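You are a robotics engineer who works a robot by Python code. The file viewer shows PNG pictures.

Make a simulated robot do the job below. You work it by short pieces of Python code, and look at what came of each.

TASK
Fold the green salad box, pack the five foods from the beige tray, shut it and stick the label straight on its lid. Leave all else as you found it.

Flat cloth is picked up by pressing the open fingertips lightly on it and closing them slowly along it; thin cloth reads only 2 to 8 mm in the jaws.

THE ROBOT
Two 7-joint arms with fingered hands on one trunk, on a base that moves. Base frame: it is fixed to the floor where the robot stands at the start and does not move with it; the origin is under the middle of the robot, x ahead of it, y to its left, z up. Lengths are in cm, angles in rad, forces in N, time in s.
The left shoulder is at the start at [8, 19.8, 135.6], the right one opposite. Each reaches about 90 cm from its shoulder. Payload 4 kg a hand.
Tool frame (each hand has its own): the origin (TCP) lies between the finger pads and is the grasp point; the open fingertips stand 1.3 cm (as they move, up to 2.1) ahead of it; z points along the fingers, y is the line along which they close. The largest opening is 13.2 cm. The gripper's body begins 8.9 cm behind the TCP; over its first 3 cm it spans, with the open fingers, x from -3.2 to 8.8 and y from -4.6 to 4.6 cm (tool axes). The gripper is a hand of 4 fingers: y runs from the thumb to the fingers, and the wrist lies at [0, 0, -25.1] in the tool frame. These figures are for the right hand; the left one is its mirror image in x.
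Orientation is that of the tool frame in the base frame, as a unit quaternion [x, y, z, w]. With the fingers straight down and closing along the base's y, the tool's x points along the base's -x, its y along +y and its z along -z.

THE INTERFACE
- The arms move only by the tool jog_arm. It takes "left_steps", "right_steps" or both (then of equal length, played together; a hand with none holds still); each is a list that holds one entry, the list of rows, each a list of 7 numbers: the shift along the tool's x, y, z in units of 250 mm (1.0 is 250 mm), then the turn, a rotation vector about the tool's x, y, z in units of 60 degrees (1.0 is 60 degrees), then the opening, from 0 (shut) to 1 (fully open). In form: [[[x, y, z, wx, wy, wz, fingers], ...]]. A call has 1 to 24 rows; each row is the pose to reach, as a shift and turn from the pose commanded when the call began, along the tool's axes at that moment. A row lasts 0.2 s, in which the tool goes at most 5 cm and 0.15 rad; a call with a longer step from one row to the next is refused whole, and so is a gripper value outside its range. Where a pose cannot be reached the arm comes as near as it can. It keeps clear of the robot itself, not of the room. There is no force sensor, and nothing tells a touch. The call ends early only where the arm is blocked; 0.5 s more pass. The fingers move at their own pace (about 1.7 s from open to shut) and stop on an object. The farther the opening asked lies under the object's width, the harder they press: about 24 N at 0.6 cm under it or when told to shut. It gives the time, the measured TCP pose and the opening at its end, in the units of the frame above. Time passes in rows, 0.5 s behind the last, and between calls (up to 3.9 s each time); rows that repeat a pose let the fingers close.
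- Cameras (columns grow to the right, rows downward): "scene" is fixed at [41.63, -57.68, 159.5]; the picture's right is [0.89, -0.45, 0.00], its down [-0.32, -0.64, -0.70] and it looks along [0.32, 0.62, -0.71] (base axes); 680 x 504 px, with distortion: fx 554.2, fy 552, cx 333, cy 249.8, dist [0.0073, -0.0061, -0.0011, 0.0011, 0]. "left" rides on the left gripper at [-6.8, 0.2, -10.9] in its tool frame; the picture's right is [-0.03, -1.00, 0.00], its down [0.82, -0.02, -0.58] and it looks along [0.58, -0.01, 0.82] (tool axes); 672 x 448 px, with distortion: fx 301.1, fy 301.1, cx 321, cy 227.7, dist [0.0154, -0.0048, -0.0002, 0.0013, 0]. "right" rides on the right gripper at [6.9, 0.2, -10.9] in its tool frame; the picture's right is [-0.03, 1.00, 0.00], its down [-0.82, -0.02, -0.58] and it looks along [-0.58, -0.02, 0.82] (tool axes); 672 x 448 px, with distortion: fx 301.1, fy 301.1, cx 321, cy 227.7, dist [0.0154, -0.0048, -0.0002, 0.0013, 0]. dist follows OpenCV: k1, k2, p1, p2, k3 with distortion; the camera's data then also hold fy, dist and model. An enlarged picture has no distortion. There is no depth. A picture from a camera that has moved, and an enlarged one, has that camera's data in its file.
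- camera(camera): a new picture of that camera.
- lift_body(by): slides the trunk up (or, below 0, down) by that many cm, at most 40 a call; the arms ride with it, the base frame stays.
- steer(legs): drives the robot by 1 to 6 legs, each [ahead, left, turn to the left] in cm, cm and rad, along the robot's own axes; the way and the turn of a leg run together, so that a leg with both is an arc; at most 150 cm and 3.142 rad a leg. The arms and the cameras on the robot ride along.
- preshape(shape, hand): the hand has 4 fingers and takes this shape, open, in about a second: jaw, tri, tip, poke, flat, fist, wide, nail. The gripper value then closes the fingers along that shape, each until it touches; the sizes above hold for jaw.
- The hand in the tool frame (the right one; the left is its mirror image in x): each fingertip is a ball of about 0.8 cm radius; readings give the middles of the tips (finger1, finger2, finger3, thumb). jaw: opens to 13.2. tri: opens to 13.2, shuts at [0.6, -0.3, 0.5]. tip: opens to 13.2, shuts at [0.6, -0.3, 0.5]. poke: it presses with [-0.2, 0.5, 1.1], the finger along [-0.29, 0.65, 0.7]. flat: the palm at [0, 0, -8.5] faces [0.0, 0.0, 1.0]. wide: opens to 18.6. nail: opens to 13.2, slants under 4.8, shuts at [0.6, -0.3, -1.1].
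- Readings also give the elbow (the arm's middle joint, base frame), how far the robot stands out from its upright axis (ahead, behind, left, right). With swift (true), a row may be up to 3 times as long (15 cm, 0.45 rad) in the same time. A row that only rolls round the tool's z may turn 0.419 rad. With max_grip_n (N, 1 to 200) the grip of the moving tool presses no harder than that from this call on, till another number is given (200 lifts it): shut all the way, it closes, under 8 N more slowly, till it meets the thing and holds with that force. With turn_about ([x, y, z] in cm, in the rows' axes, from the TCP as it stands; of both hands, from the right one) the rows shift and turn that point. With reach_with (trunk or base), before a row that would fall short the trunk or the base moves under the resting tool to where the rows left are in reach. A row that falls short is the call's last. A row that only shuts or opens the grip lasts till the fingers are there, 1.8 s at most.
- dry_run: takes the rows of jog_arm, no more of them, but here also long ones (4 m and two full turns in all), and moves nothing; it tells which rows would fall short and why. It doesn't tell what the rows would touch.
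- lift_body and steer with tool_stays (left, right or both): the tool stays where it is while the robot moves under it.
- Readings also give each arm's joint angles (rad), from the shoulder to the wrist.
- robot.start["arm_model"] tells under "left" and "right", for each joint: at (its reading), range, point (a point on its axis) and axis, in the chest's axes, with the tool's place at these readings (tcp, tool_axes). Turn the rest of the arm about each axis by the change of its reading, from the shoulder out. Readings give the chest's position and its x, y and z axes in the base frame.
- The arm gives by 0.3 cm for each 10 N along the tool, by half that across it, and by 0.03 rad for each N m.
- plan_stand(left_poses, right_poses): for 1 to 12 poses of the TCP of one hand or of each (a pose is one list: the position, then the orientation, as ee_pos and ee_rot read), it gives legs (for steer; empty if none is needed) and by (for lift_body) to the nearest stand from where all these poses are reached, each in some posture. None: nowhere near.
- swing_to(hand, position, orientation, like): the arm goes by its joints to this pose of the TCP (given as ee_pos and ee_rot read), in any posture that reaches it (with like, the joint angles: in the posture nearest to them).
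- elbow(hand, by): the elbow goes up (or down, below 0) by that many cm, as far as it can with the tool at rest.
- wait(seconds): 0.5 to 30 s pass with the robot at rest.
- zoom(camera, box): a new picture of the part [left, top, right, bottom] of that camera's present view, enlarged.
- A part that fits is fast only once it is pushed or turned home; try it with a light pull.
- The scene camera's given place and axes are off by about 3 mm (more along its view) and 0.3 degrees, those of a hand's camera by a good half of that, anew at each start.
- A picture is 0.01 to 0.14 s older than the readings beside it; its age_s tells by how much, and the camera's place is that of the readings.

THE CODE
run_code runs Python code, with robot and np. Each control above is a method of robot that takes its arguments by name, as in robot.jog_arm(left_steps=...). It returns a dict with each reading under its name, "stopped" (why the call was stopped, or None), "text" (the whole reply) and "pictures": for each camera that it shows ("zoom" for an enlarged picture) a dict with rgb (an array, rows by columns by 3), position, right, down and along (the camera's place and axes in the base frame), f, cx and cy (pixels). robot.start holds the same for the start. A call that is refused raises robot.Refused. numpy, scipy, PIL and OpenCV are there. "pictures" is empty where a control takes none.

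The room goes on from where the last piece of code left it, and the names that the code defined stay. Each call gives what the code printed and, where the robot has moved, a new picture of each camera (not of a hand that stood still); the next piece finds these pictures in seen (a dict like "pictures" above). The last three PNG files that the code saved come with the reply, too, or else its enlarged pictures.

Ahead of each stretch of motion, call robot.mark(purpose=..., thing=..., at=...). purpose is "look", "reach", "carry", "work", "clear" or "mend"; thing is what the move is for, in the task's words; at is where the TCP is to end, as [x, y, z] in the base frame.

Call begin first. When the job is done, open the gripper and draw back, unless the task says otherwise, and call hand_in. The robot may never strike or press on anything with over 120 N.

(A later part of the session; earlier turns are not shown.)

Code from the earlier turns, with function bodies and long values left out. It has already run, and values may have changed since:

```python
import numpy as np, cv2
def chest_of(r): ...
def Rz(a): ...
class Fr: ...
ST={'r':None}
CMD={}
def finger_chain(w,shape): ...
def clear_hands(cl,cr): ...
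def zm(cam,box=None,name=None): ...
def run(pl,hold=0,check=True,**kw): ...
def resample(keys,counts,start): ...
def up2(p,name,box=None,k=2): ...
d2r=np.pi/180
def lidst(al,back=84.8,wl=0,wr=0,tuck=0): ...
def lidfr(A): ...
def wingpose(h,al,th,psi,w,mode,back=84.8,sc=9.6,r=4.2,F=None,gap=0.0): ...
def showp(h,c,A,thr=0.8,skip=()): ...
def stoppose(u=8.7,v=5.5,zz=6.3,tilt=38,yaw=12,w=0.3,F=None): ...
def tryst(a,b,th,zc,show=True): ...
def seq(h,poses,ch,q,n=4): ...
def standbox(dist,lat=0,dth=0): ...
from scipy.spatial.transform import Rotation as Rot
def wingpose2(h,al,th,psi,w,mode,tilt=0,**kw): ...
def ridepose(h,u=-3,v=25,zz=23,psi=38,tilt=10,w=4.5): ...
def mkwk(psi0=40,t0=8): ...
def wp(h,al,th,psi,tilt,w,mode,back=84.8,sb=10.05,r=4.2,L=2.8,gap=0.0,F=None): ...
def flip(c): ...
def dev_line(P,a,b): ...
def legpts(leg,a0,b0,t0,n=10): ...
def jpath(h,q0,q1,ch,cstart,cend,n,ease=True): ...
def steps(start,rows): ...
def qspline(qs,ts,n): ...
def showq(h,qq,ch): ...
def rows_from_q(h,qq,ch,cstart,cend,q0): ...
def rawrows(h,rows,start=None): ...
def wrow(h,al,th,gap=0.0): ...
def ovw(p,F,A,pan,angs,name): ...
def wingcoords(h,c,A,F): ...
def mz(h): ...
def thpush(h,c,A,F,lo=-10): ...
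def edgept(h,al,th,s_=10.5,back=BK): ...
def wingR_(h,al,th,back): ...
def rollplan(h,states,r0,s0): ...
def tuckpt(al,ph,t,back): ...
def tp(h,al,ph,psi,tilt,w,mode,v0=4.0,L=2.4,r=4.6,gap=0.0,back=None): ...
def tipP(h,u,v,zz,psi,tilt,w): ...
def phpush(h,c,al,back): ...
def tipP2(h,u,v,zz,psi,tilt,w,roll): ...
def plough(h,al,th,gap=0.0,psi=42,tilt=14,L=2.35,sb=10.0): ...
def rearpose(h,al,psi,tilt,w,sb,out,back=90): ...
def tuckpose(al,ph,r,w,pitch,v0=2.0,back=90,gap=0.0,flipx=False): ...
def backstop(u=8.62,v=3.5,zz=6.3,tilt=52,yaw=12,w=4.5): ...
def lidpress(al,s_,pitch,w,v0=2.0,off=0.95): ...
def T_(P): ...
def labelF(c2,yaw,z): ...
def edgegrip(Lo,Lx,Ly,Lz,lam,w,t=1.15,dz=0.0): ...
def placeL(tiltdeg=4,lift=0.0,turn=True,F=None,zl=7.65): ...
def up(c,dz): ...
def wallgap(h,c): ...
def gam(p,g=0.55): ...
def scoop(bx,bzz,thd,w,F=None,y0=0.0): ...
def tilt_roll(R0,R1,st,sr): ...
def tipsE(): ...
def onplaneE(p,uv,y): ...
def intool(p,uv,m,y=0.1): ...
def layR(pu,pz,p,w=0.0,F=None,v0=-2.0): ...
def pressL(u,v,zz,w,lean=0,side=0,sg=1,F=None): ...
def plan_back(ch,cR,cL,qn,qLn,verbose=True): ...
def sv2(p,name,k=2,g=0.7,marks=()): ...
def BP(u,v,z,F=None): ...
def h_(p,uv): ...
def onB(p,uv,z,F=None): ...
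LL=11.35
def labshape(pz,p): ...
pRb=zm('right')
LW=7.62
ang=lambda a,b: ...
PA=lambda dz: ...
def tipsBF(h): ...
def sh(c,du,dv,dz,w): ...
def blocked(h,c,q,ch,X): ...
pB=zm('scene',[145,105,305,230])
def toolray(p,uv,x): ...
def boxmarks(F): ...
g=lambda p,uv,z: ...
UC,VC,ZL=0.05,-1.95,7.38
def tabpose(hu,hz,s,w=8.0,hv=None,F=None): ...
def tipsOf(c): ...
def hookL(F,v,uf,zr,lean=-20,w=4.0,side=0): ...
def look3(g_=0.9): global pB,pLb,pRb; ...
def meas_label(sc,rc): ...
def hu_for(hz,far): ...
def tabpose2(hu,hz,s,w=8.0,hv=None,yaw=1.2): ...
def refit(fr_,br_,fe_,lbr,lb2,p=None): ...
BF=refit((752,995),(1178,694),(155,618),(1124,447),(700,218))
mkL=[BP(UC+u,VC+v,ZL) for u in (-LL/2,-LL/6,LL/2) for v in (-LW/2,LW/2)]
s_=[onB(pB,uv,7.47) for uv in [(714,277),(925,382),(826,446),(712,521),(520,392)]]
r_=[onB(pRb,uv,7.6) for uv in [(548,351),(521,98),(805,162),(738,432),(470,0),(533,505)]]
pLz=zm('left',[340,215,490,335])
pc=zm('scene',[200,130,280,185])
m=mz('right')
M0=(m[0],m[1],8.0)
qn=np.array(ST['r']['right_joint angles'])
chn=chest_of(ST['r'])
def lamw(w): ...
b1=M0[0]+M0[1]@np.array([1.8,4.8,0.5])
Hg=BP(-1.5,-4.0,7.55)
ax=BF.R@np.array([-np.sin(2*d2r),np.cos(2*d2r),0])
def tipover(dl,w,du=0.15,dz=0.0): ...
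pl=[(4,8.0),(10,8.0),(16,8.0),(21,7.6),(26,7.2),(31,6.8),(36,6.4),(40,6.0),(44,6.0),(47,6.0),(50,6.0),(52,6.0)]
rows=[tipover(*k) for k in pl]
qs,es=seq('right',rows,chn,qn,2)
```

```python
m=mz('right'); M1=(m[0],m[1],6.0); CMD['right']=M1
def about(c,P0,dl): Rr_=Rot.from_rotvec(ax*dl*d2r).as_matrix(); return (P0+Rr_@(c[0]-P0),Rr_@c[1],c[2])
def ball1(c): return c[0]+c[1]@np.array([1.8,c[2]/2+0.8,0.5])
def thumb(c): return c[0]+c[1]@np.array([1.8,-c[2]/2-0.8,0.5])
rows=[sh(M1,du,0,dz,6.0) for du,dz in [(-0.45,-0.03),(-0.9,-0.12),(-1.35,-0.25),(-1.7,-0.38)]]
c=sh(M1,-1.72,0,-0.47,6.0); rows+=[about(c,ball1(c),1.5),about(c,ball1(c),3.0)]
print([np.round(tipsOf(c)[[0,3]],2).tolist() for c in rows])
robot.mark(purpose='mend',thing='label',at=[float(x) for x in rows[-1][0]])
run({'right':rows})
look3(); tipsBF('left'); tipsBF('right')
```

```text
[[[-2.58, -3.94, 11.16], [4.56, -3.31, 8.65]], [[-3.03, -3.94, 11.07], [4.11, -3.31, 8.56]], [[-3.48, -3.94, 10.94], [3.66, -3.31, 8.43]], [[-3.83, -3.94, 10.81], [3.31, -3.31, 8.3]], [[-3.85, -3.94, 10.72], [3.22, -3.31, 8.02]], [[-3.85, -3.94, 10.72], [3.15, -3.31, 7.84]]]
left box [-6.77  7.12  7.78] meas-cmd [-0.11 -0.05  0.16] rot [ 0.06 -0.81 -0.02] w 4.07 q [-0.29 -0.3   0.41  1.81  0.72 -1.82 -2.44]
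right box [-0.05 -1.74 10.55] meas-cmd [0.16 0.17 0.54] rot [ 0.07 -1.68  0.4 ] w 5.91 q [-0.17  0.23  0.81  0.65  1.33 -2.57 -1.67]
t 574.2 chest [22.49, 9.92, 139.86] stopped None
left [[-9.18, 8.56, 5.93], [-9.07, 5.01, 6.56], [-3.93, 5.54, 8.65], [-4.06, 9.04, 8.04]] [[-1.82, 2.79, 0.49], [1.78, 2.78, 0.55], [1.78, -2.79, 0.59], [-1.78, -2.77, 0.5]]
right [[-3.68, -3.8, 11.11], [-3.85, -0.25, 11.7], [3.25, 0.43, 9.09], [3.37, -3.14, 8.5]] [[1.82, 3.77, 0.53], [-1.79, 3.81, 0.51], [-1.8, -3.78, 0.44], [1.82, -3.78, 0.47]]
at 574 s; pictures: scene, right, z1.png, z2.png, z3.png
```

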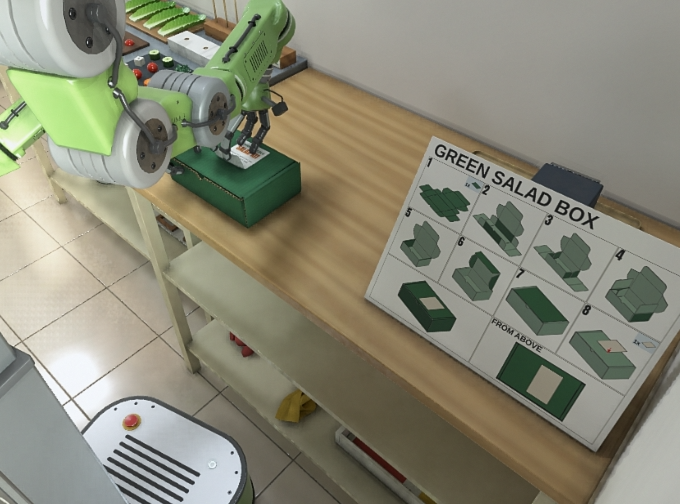

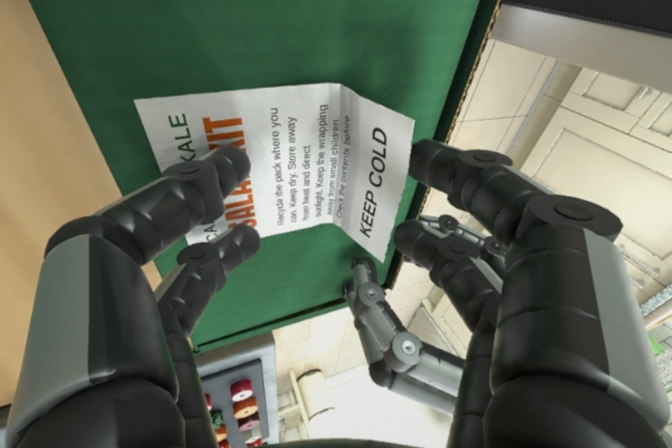

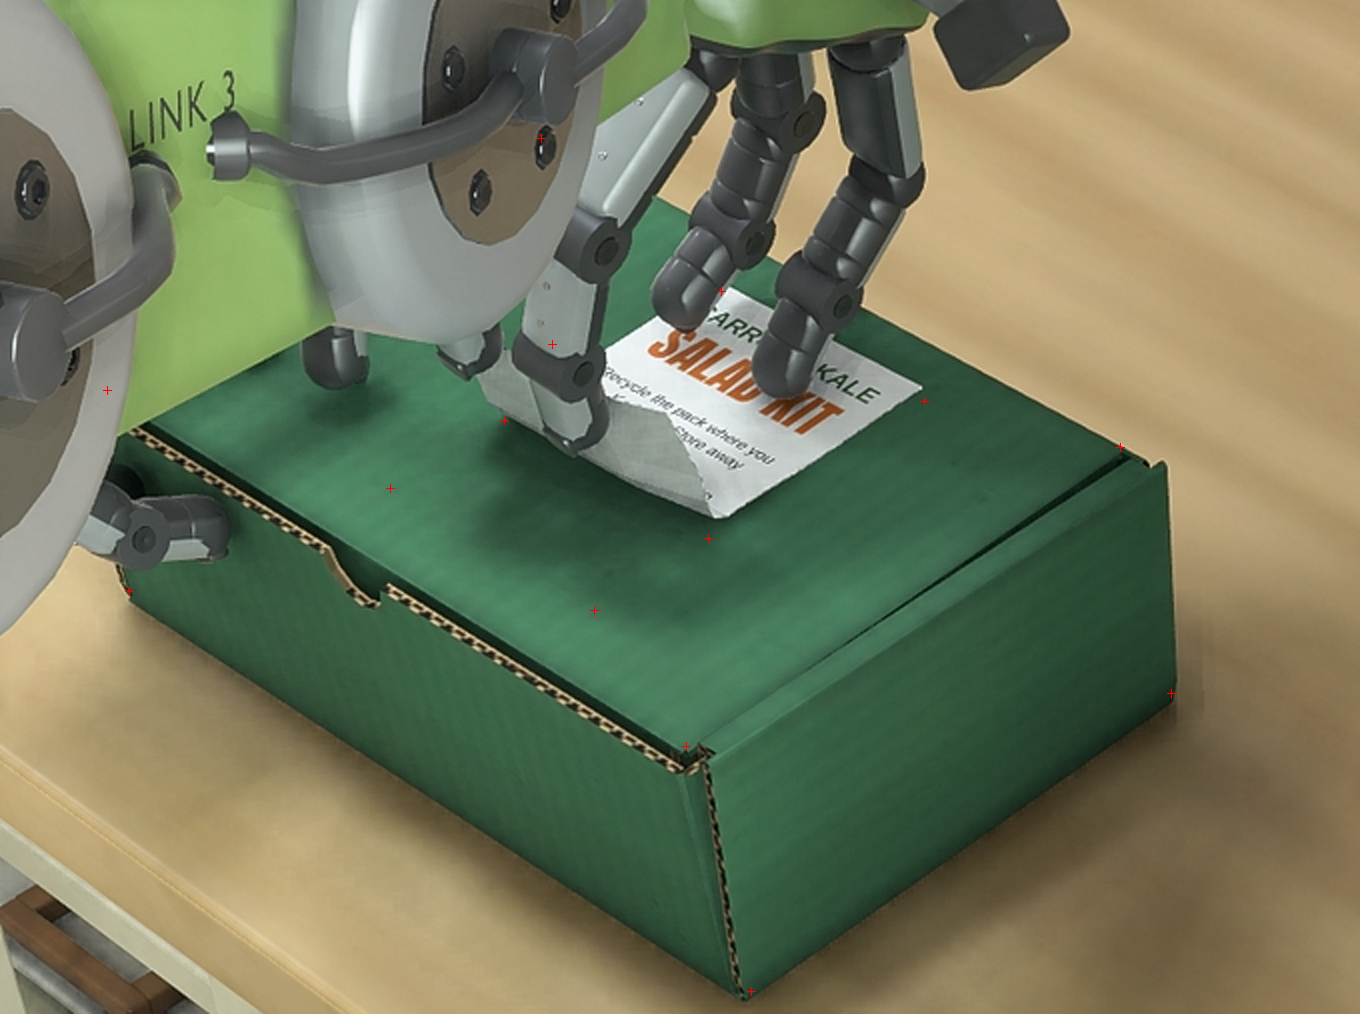

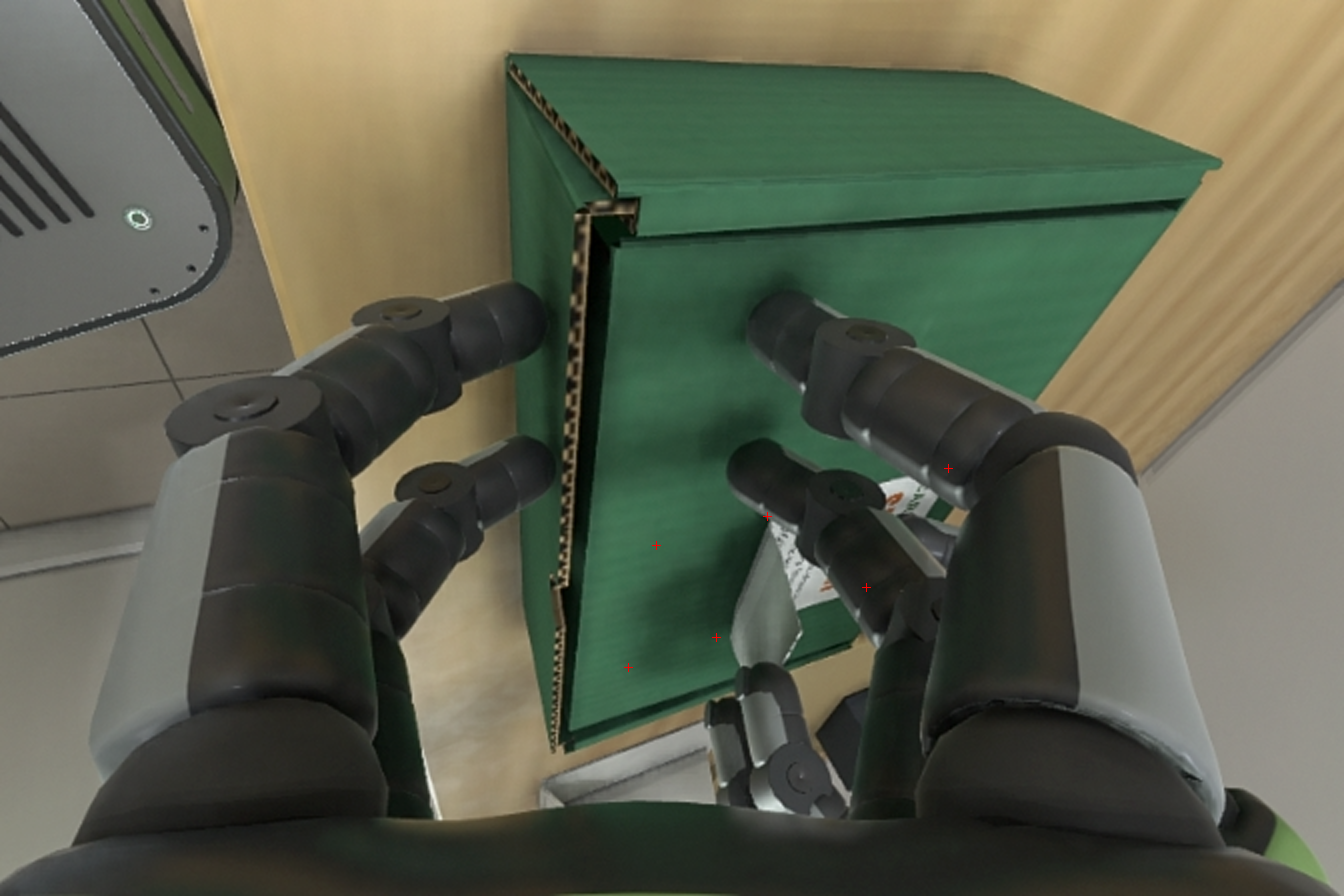

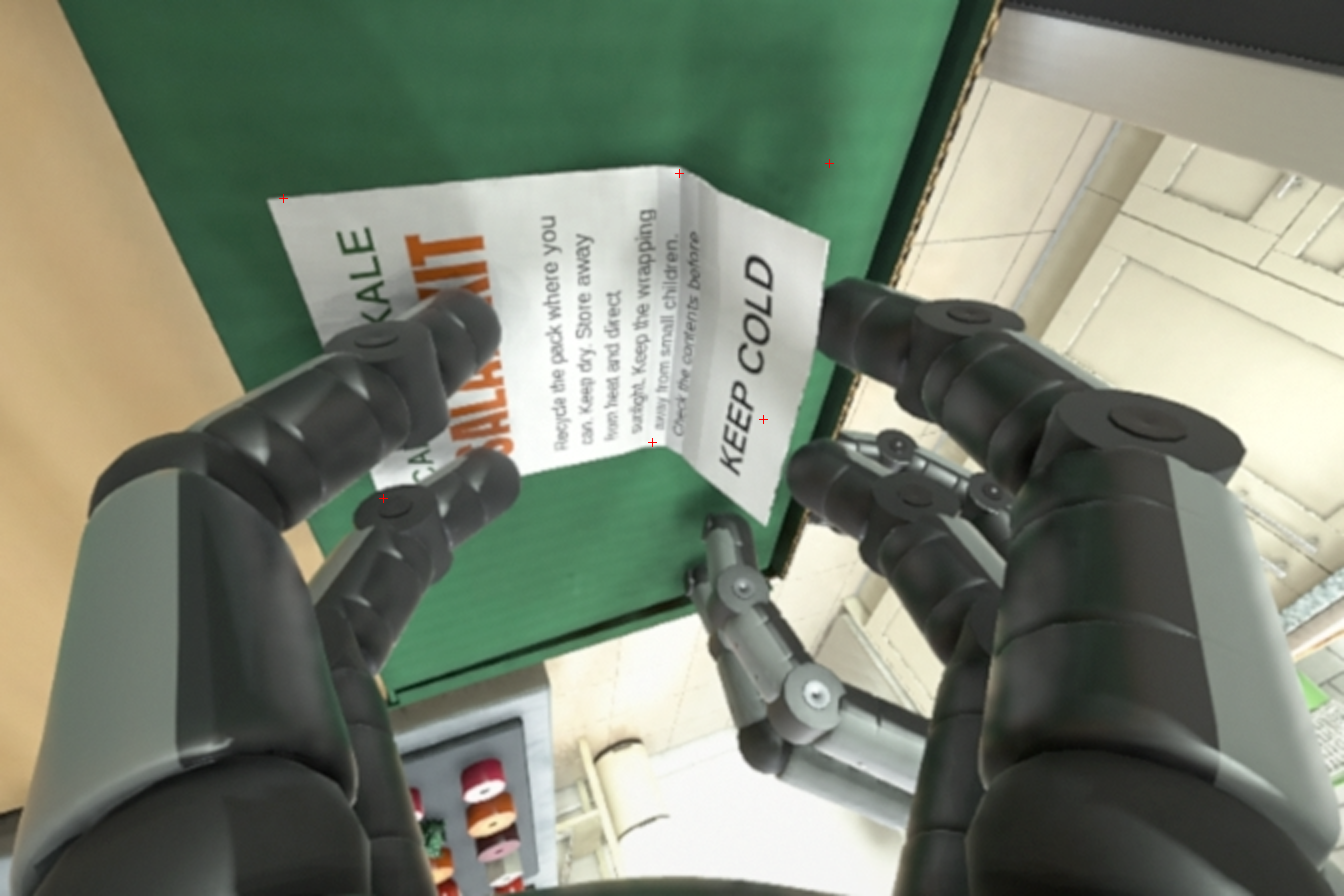

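```python
C1=CMD['right']; TH=thumb(C1)
def spread(w,dl):
    R_=Rot.from_rotvec(ax*dl*d2r).as_matrix()@C1[1]; return (TH-R_@np.array([1.8,-w/2-0.8,0.5]),R_,w)
rows=[spread(6.5,-1.3),spread(7.0,-2.6),spread(7.5,-3.8)]
print([np.round(tipsOf(c)[[0,3]],2).tolist() for c in rows])
robot.mark(purpose='mend',thing='label',at=[float(x) for x in rows[-1][0]])
run({'right':rows})
look3(); tipsBF('right')
```

```text
[[[-4.38, -3.98, 10.74], [3.15, -3.31, 7.84]], [[-4.92, -4.03, 10.74], [3.15, -3.31, 7.84]], [[-5.45, -4.07, 10.73], [3.15, -3.31, 7.84]]]
left box [-7.06  7.22  7.87] meas-cmd [-0.41  0.05  0.25] rot [-0.   -0.72 -0.05] w 4.06 q [-0.29 -0.3   0.41  1.81  0.72 -1.82 -2.44]
right box [-1.06 -1.82 10.57] meas-cmd [-0.01  0.17  0.54] rot [-0.2  -1.53  0.27] w 7.56 q [-0.19  0.11  0.87  0.76  1.3  -2.56 -1.67]
t 575.3 chest [22.36, 9.95, 139.87] stopped None
right [[-5.42, -3.88, 11.16], [-5.49, -0.29, 11.73], [2.94, 0.42, 9.05], [3.17, -3.06, 8.48]] [[1.76, 4.5, 0.49], [-1.88, 4.42, 0.44], [-1.81, -4.45, 0.52], [1.73, -4.53, 0.53]]
at 575 s; pictures: scene, right, z1.png, z2.png, z3.png
```

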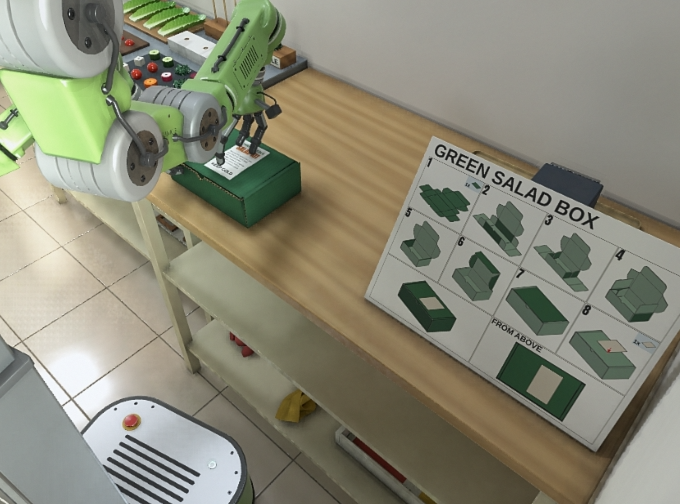

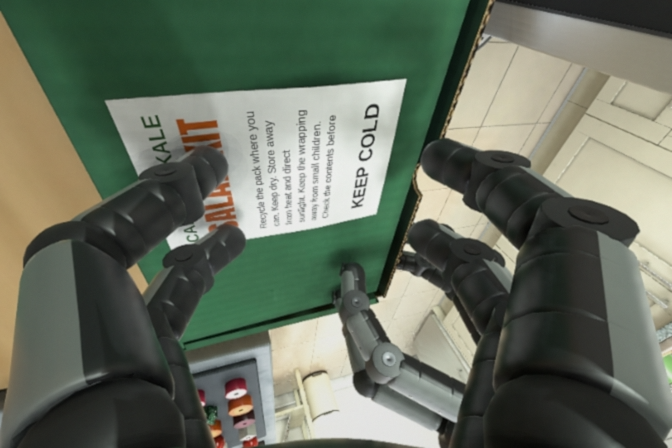

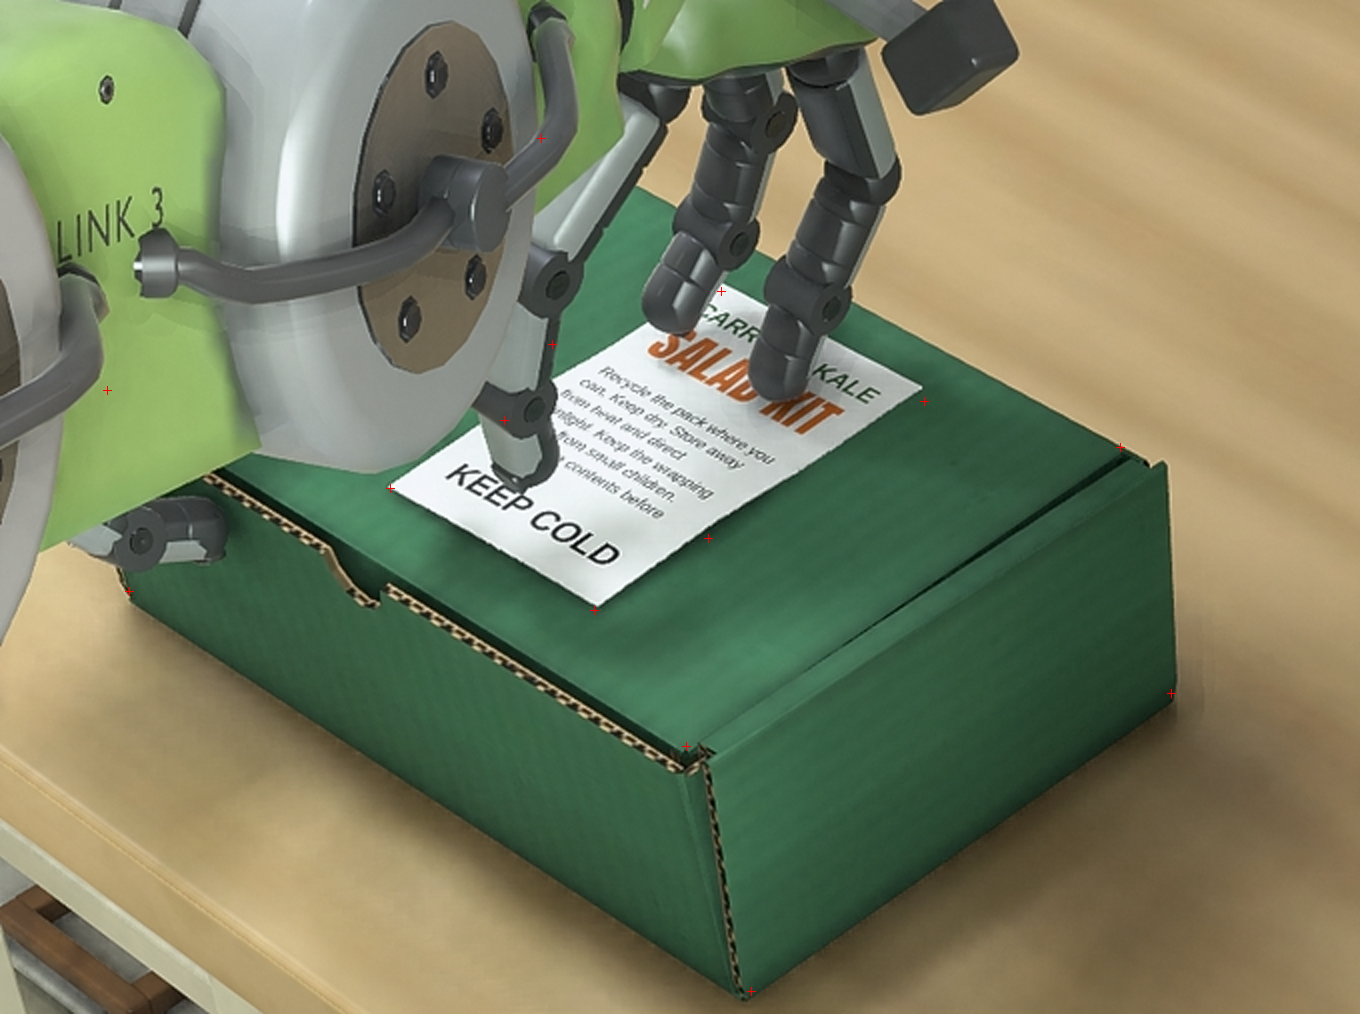

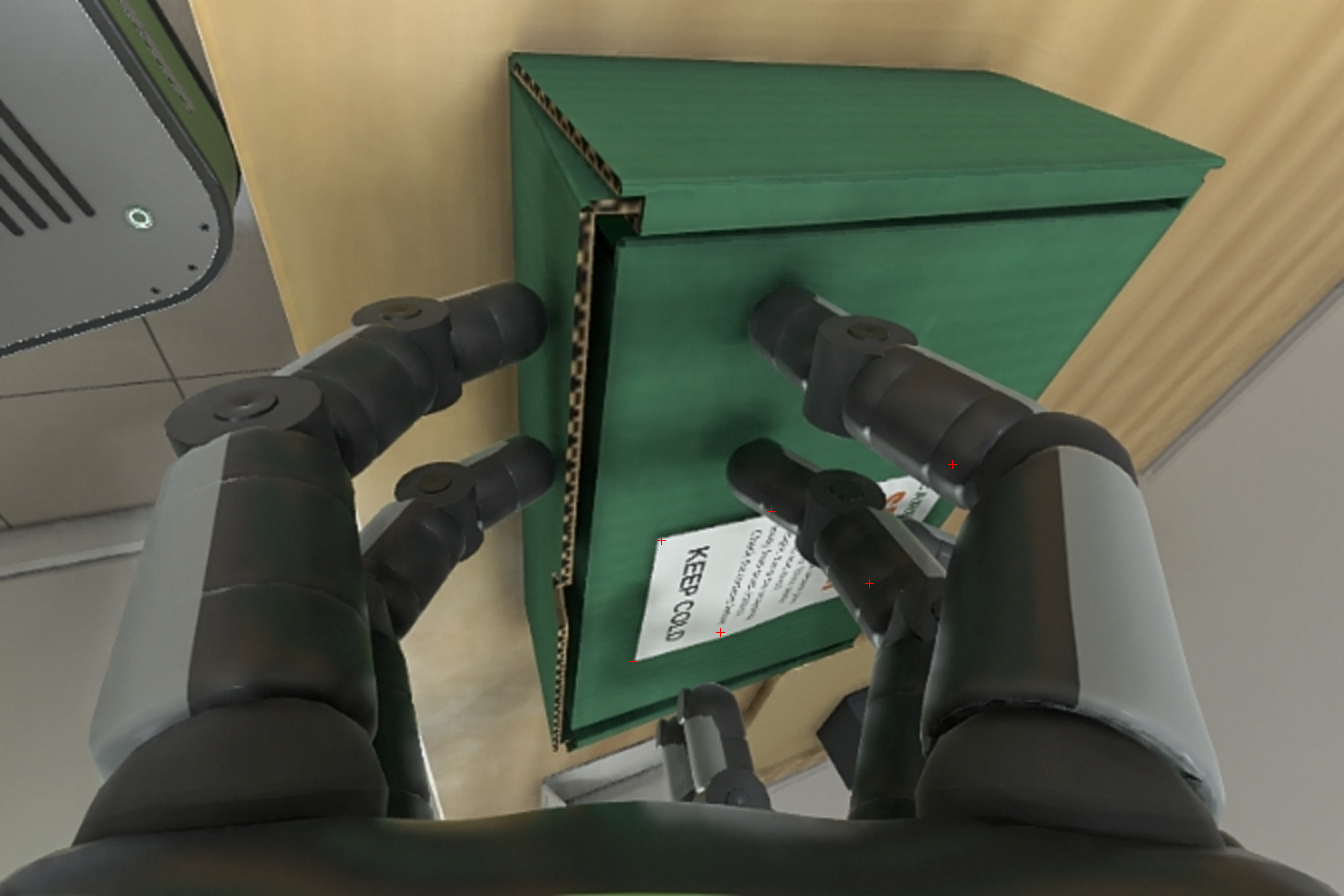

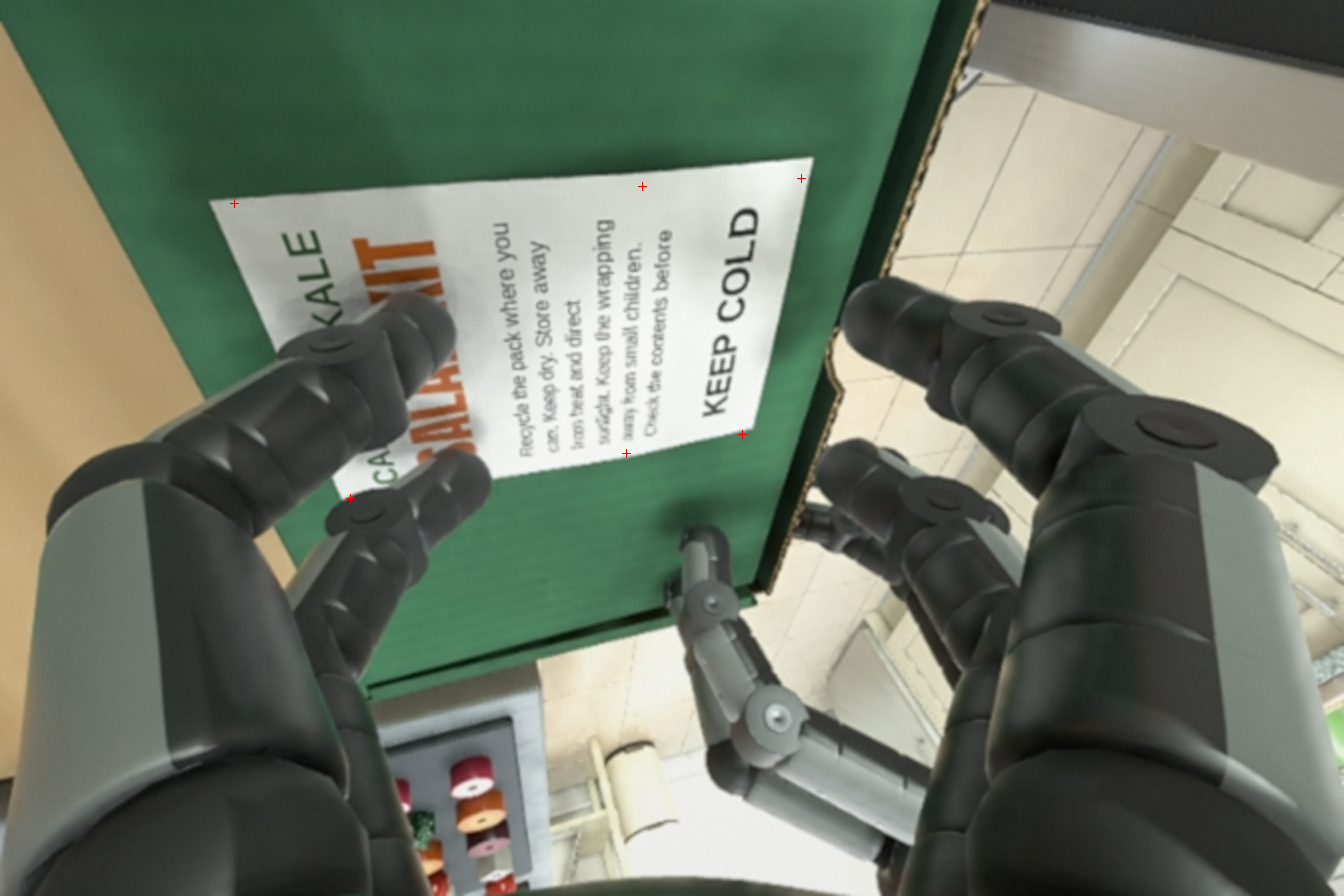

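```python
BF=refit((746,998),(1175,700),(131,599),(1122,453),(645,192)); B=BF
s_=[onB(pB,uv,z_) for uv,z_ in [((922,386),7.5),((598,606),7.25),((392,485),7.25),((735,288),7.5)]]; print(np.round(s_,2).tolist())
print('right edge',ang(s_[1],s_[0]),'near edge',ang(s_[1],s_[2])-90,'far edge',ang(s_[0],s_[3])-90,'centre',np.round((s_[0]+s_[2])/2,2))
r_=[onB(pRb,uv,z_) for uv,z_ in [((209,200),7.6),((813,157),7.35),((752,430),7.35),((0,20),7.6),((365,690),7.6),((938,0),7.2),((757,588),7.2)]]; print(np.round(r_,2).tolist())
print('right cam: right edge',ang(r_[1],r_[0]),'near edge',ang(r_[1],r_[2])-90,'lid back',ang(r_[3],r_[4])-90,'lid front',ang(r_[5],r_[6])-90)
LC=(s_[0]+s_[2])/2; LYAW=2.0
LFr=Fr(BF.o+BF.R@np.array([LC[0],LC[1],0]),BF.th+LYAW*d2r)
def pressR(du,dv,dz,w=2.2):
    p=87.8*d2r; z=np.array([np.cos(p),0,-np.sin(p)]); y=np.array([-np.sin(p),0,-np.cos(p)]); R_=np.column_stack([np.cross(y,z),y,z])
    return (LFr.o+LFr.R@(np.array([du,dv,8.37+0.038*du+dz])-z*0.5),LFr.R@R_,w)
C2=CMD['right']; qn=np.array(ST['r']['right_joint angles']); chn=chest_of(ST['r'])
spots=[(2.1,-0.87),(2.1,0.87),(-2.1,0.87),(-2.1,-0.87)]
first=resample([up(C2,1.3),pressR(*spots[0],1.3)],[1,5],C2)
def stamp(s): return [pressR(*s,0.2),pressR(*s,-0.5),pressR(*s,-0.95),pressR(*s,-0.95),pressR(*s,-0.95),pressR(*s,0.0),pressR(*s,0.9)]
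print([np.round(tipsOf(c)[:,2].min(),2) for c in first],steps(C2,first))
allr=first+sum([[pressR(*s,0.9)]+stamp(s) for s in spots],[])
qs,es=seq('right',allr,chn,qn,1); print(es.max(),np.round(qs.min(0),2),np.round(qs.max(0),2),min(clear_hands(mz('left'),c) for c in allr))
```

```text
yaw [-0.7 -0.1 -0.6] [-0.1  -0.09  0.  ] [-0.13 -0.03  7.45]
[[6.19, -5.27, 7.5], [-5.2, -5.58, 7.25], [-5.34, 2.06, 7.25], [6.03, 1.64, 7.5]]
right edge 1.6 near edge 1.0 far edge 1.2999999999999972 centre [ 0.43 -1.6   7.38]
[[6.19, -5.79, 7.6], [-5.65, -6.17, 7.35], [-5.87, 1.8, 7.35], [7.79, -8.26, 7.6], [7.54, 11.31, 7.6], [-7.71, -9.0, 7.2], [-8.19, 11.28, 7.2]]
right cam: right edge 1.8 near edge 1.5999999999999943 lid back 0.7000000000000028 lid front 1.4000000000000057
[np.float64(9.14), np.float64(9.41), np.float64(9.62), np.float64(9.76), np.float64(9.83), np.float64(9.68)] [1.3  0.08]
0.007817298089438526 [-0.37 -0.11  0.66  0.71  0.78 -2.59 -1.83] [-0.18  0.13  0.9   1.2   1.34 -2.23 -1.64] (3.1, 'tip-', 'dist+')
at 575 s; pictures: none, as the robot has not moved
```

```python
LYAW=1.3; LFr=Fr(BF.o+BF.R@np.array([0.38,-1.75,0]),BF.th+LYAW*d2r)
first=resample([up(C2,1.3),pressR(*spots[0],1.2)],[1,5],C2)
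rows=first+stamp(spots[0])[:4]
robot.mark(purpose='work',thing='label: press it on the lid',at=[float(x) for x in rows[-1][0]])
run({'right':rows})
tipsBF('right')
pB=zm('scene',[160,105,320,230]); sv2(pB,'z1.png',2,0.9)
```

```text
left box [-7.02  7.24  7.88] meas-cmd [-0.42  0.08  0.26] rot [ 0.07 -0.81 -0.02] w 3.97 q [-0.29 -0.3   0.41  1.81  0.72 -1.82 -2.44]
right box [ 2.55 -2.57  8.64] meas-cmd [ 0.07 -0.    0.64] rot [-0.19 -0.82 -0.15] w 2.05 q [-0.29  0.03  0.71  1.09  0.78 -2.25 -1.81]
t 577.8 chest [22.39, 9.92, 139.86] stopped None
right [[1.64, -4.39, 8.28], [1.41, -0.8, 8.39], [3.64, -0.78, 8.48], [3.9, -4.32, 8.55]] [[1.8, 0.96, 0.32], [-1.8, 1.11, 0.19], [-1.77, -1.12, 0.21], [1.77, -1.31, 0.17]]
at 578 s; pictures: scene, right, z1.png
```

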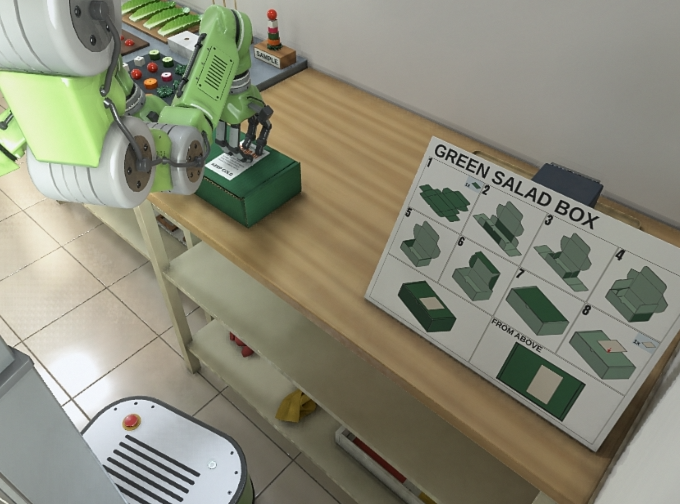

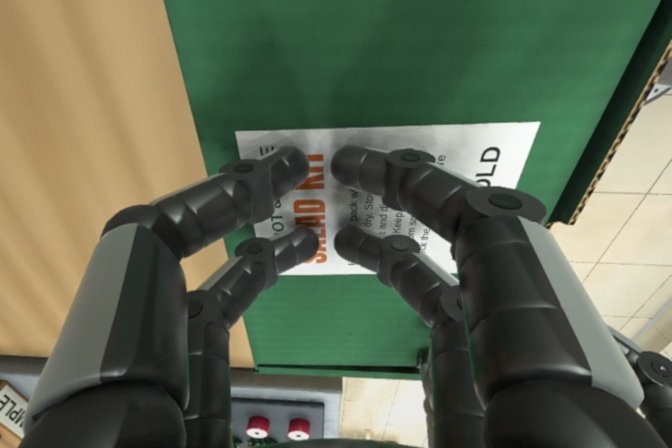

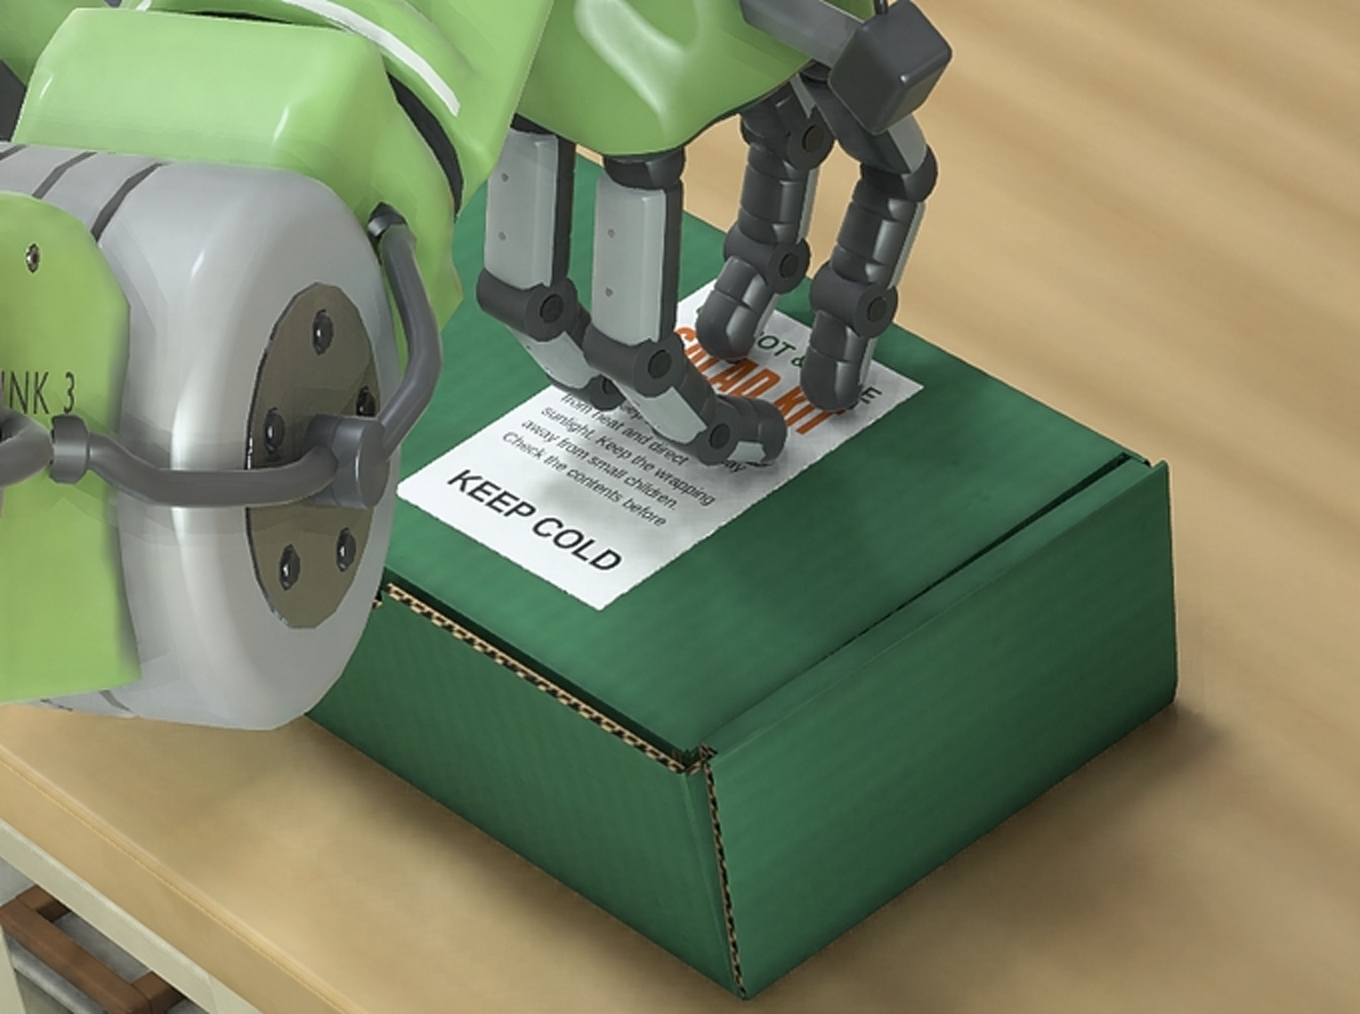

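```python
def stamp(s,w): return [pressR(*s,0.7,w),pressR(*s,0.0,w),pressR(*s,-0.6,w),pressR(*s,-0.95,w),pressR(*s,-0.95,w),pressR(*s,-0.95,w),pressR(*s,0.0,w),pressR(*s,0.9,w)]
w_=3.6
rows=[pressR(*spots[0],0.0),pressR(*spots[0],0.9),pressR(2.05,0.2,1.1,w_)]+stamp((2.0,0.87),w_)+[pressR(0,0.87,1.1,w_)]+stamp((-2.0,0.87),w_)[:-2]
robot.mark(purpose='work',thing='label: press it on the lid',at=[float(x) for x in rows[-1][0]])
run({'right':rows}); tipsBF('right')
rows=stamp((-2.0,0.87),w_)[-2:]+stamp((-2.0,-0.87),w_)[:-3]
run({'right':rows}); tipsBF('right')
pB=zm('scene',[160,105,320,230]); sv2(pB,'z1.png',2,0.9)
```

```text
left box [-6.85  7.18  7.8 ] meas-cmd [-0.25  0.01  0.18] rot [ 0.07 -0.81 -0.02] w 4.05 q [-0.29 -0.31  0.43  1.8   0.72 -1.82 -2.44]
right box [-1.48 -0.83  8.5 ] meas-cmd [0.17 0.09 0.66] rot [-0.38 -0.54 -0.25] w 2.84 q [-0.38 -0.06  0.74  1.19  0.82 -2.31 -1.69]
t 581.9 chest [22.38, 9.85, 139.81] stopped None
right [[-3.0, -2.66, 8.29], [-2.95, 0.96, 8.27], [-0.1, 0.98, 8.38], [0.42, -2.55, 8.25]] [[1.8, 1.56, 0.15], [-1.82, 1.44, 0.15], [-1.79, -1.41, 0.18], [1.75, -1.86, 0.35]]
left box [-7.    7.17  7.82] meas-cmd [-0.4  0.   0.2] rot [ 0.07 -0.81 -0.02] w 4.0 q [-0.29 -0.31  0.43  1.79  0.72 -1.82 -2.44]
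right box [-1.86 -2.59  8.75] meas-cmd [-0.24  0.08  0.91] rot [ 0.08 -0.22  0.02] w 3.68 q [-0.34 -0.11  0.77  1.22  0.85 -2.34 -1.71]
t 583.7 chest [22.33, 9.57, 139.85] stopped None
right [[-4.58, -4.49, 8.2], [-4.6, -0.85, 8.1], [0.76, -0.77, 8.38], [0.9, -4.42, 8.32]] [[1.84, 2.78, 0.43], [-1.8, 2.72, 0.54], [-1.76, -2.64, 0.48], [1.89, -2.7, 0.54]]
at 584 s; pictures: scene, right, z1.png
```

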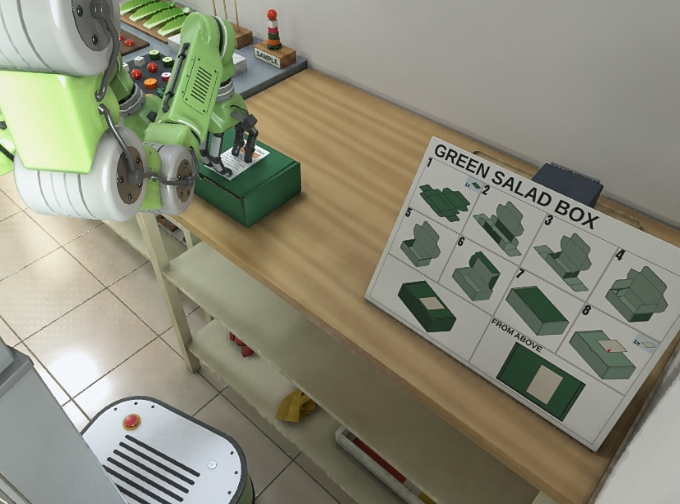

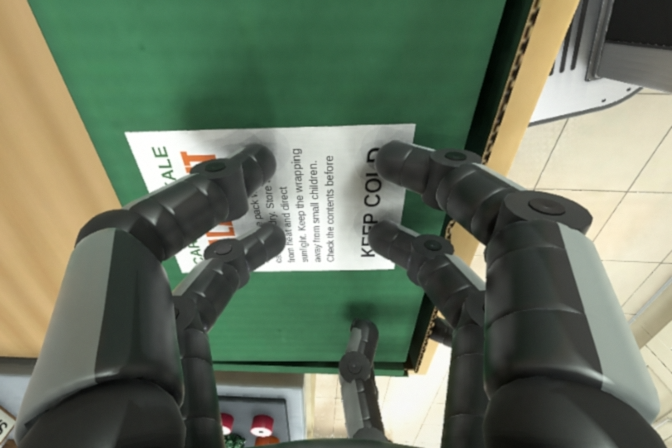

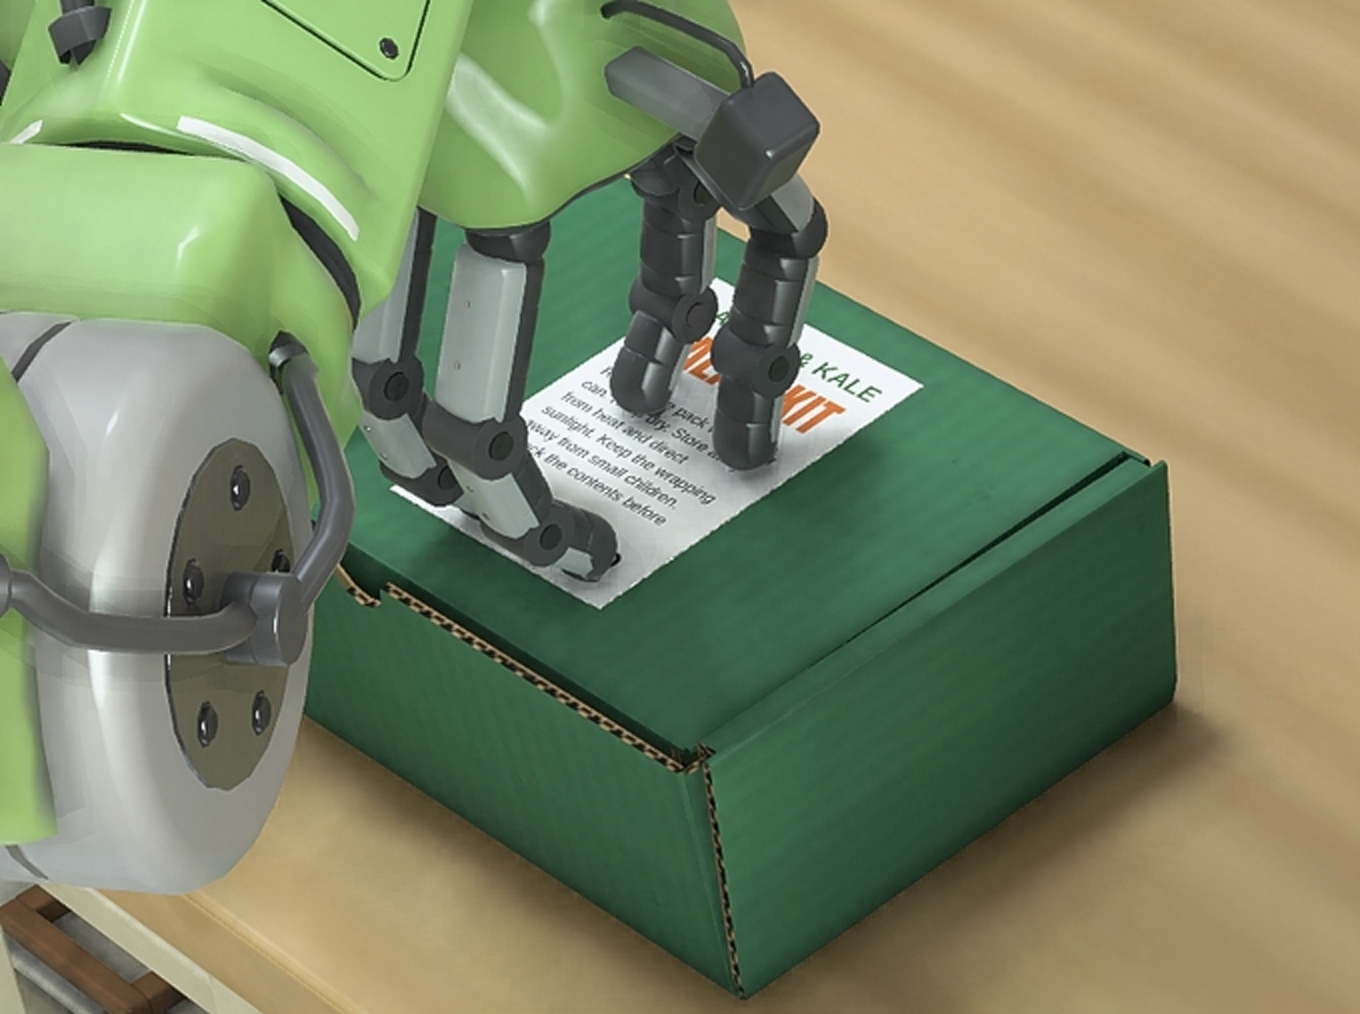

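```python
C3=CMD['right']; L3=CMD['left']; chn=chest_of(ST['r']); qn=np.array(ST['r']['right_joint angles']); qLn=np.array(ST['r']['left_joint angles'])
Rend=layR(0.5,14,68,13.2,v0=-11); Lend=pressL(-9.5,17,11,13.2,-24,11,-1)
rowsR=resample([up(C3,1.0),(up(C3,3.5)[0],C3[1],4.6),Rend],[1,1,8],C3)
rowsL=resample([sh(L3,-0.4,0,1.2,4.0),sh(L3,-0.8,0.5,4.0,4.8),Lend],[1,1,8],L3)
for h,rw,q,c in (('right',rowsR,qn,C3),('left',rowsL,qLn,L3)):
    qs,es=seq(h,rw,chn,q,2); print(h,steps(c,rw),round(es.max(),2),np.round(qs.min(0),2),np.round(qs.max(0),2))
print([clear_hands(a_,b_)[0] for a_,b_ in zip(rowsL,rowsR)],np.round([tipsOf(c)[:2].mean(0) for c in rowsL[:4]],1).tolist(),T_(Lend))
```

```text
right [2.5  0.04] 0.0 [-0.34 -0.37  0.77  1.19  0.78 -2.49 -1.77] [-0.24 -0.09  0.97  1.66  0.92 -2.34 -1.64]
left [2.87 0.01] 0.01 [-0.28 -0.39  0.46  1.79  0.76 -2.37 -2.41] [ 0.08 -0.3   0.74  1.89  1.2  -1.88 -2.35]
[4.9, 5.5, 7.8, 10.1, 12.1, 13.8, 15.6, 17.5, 19.5, 21.4] [[-9.4, 6.8, 7.3], [-10.2, 7.3, 10.0], [-10.9, 8.4, 10.7], [-11.7, 9.5, 11.4]] [ 4.06 -8.62 19.03]
at 584 s; pictures: none, as the robot has not moved
```

```python
robot.mark(purpose='clear',thing='green salad box with its label',at=[float(x) for x in Rend[0]])
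run({'right':rowsR,'left':rowsL})
pB=zm('scene',[160,105,320,230]); pLb=zm('left'); pRb=zm('right')
sv2(pB,'z1.png',2,0.85); sv2(pLb,'z2.png',2,0.85); sv2(pRb,'z3.png',2,0.85)
```

```text
left box [-9.81 17.1  18.64] meas-cmd [-0.11  0.02 -0.19] rot [0.1  0.12 0.11] w 12.51 q [ 0.07 -0.42  0.75  1.89  1.19 -2.35 -2.4 ]
right box [  0.12 -11.01  21.7 ] meas-cmd [-0.2  -0.01 -0.14] rot [0.03 0.05 0.07] w 12.62 q [-0.23 -0.41  1.    1.67  0.78 -2.48 -1.78]
t 586.2 chest [22.49, 9.87, 139.86] stopped None
at 586 s; pictures: scene, right, left, z1.png, z2.png, z3.png
```

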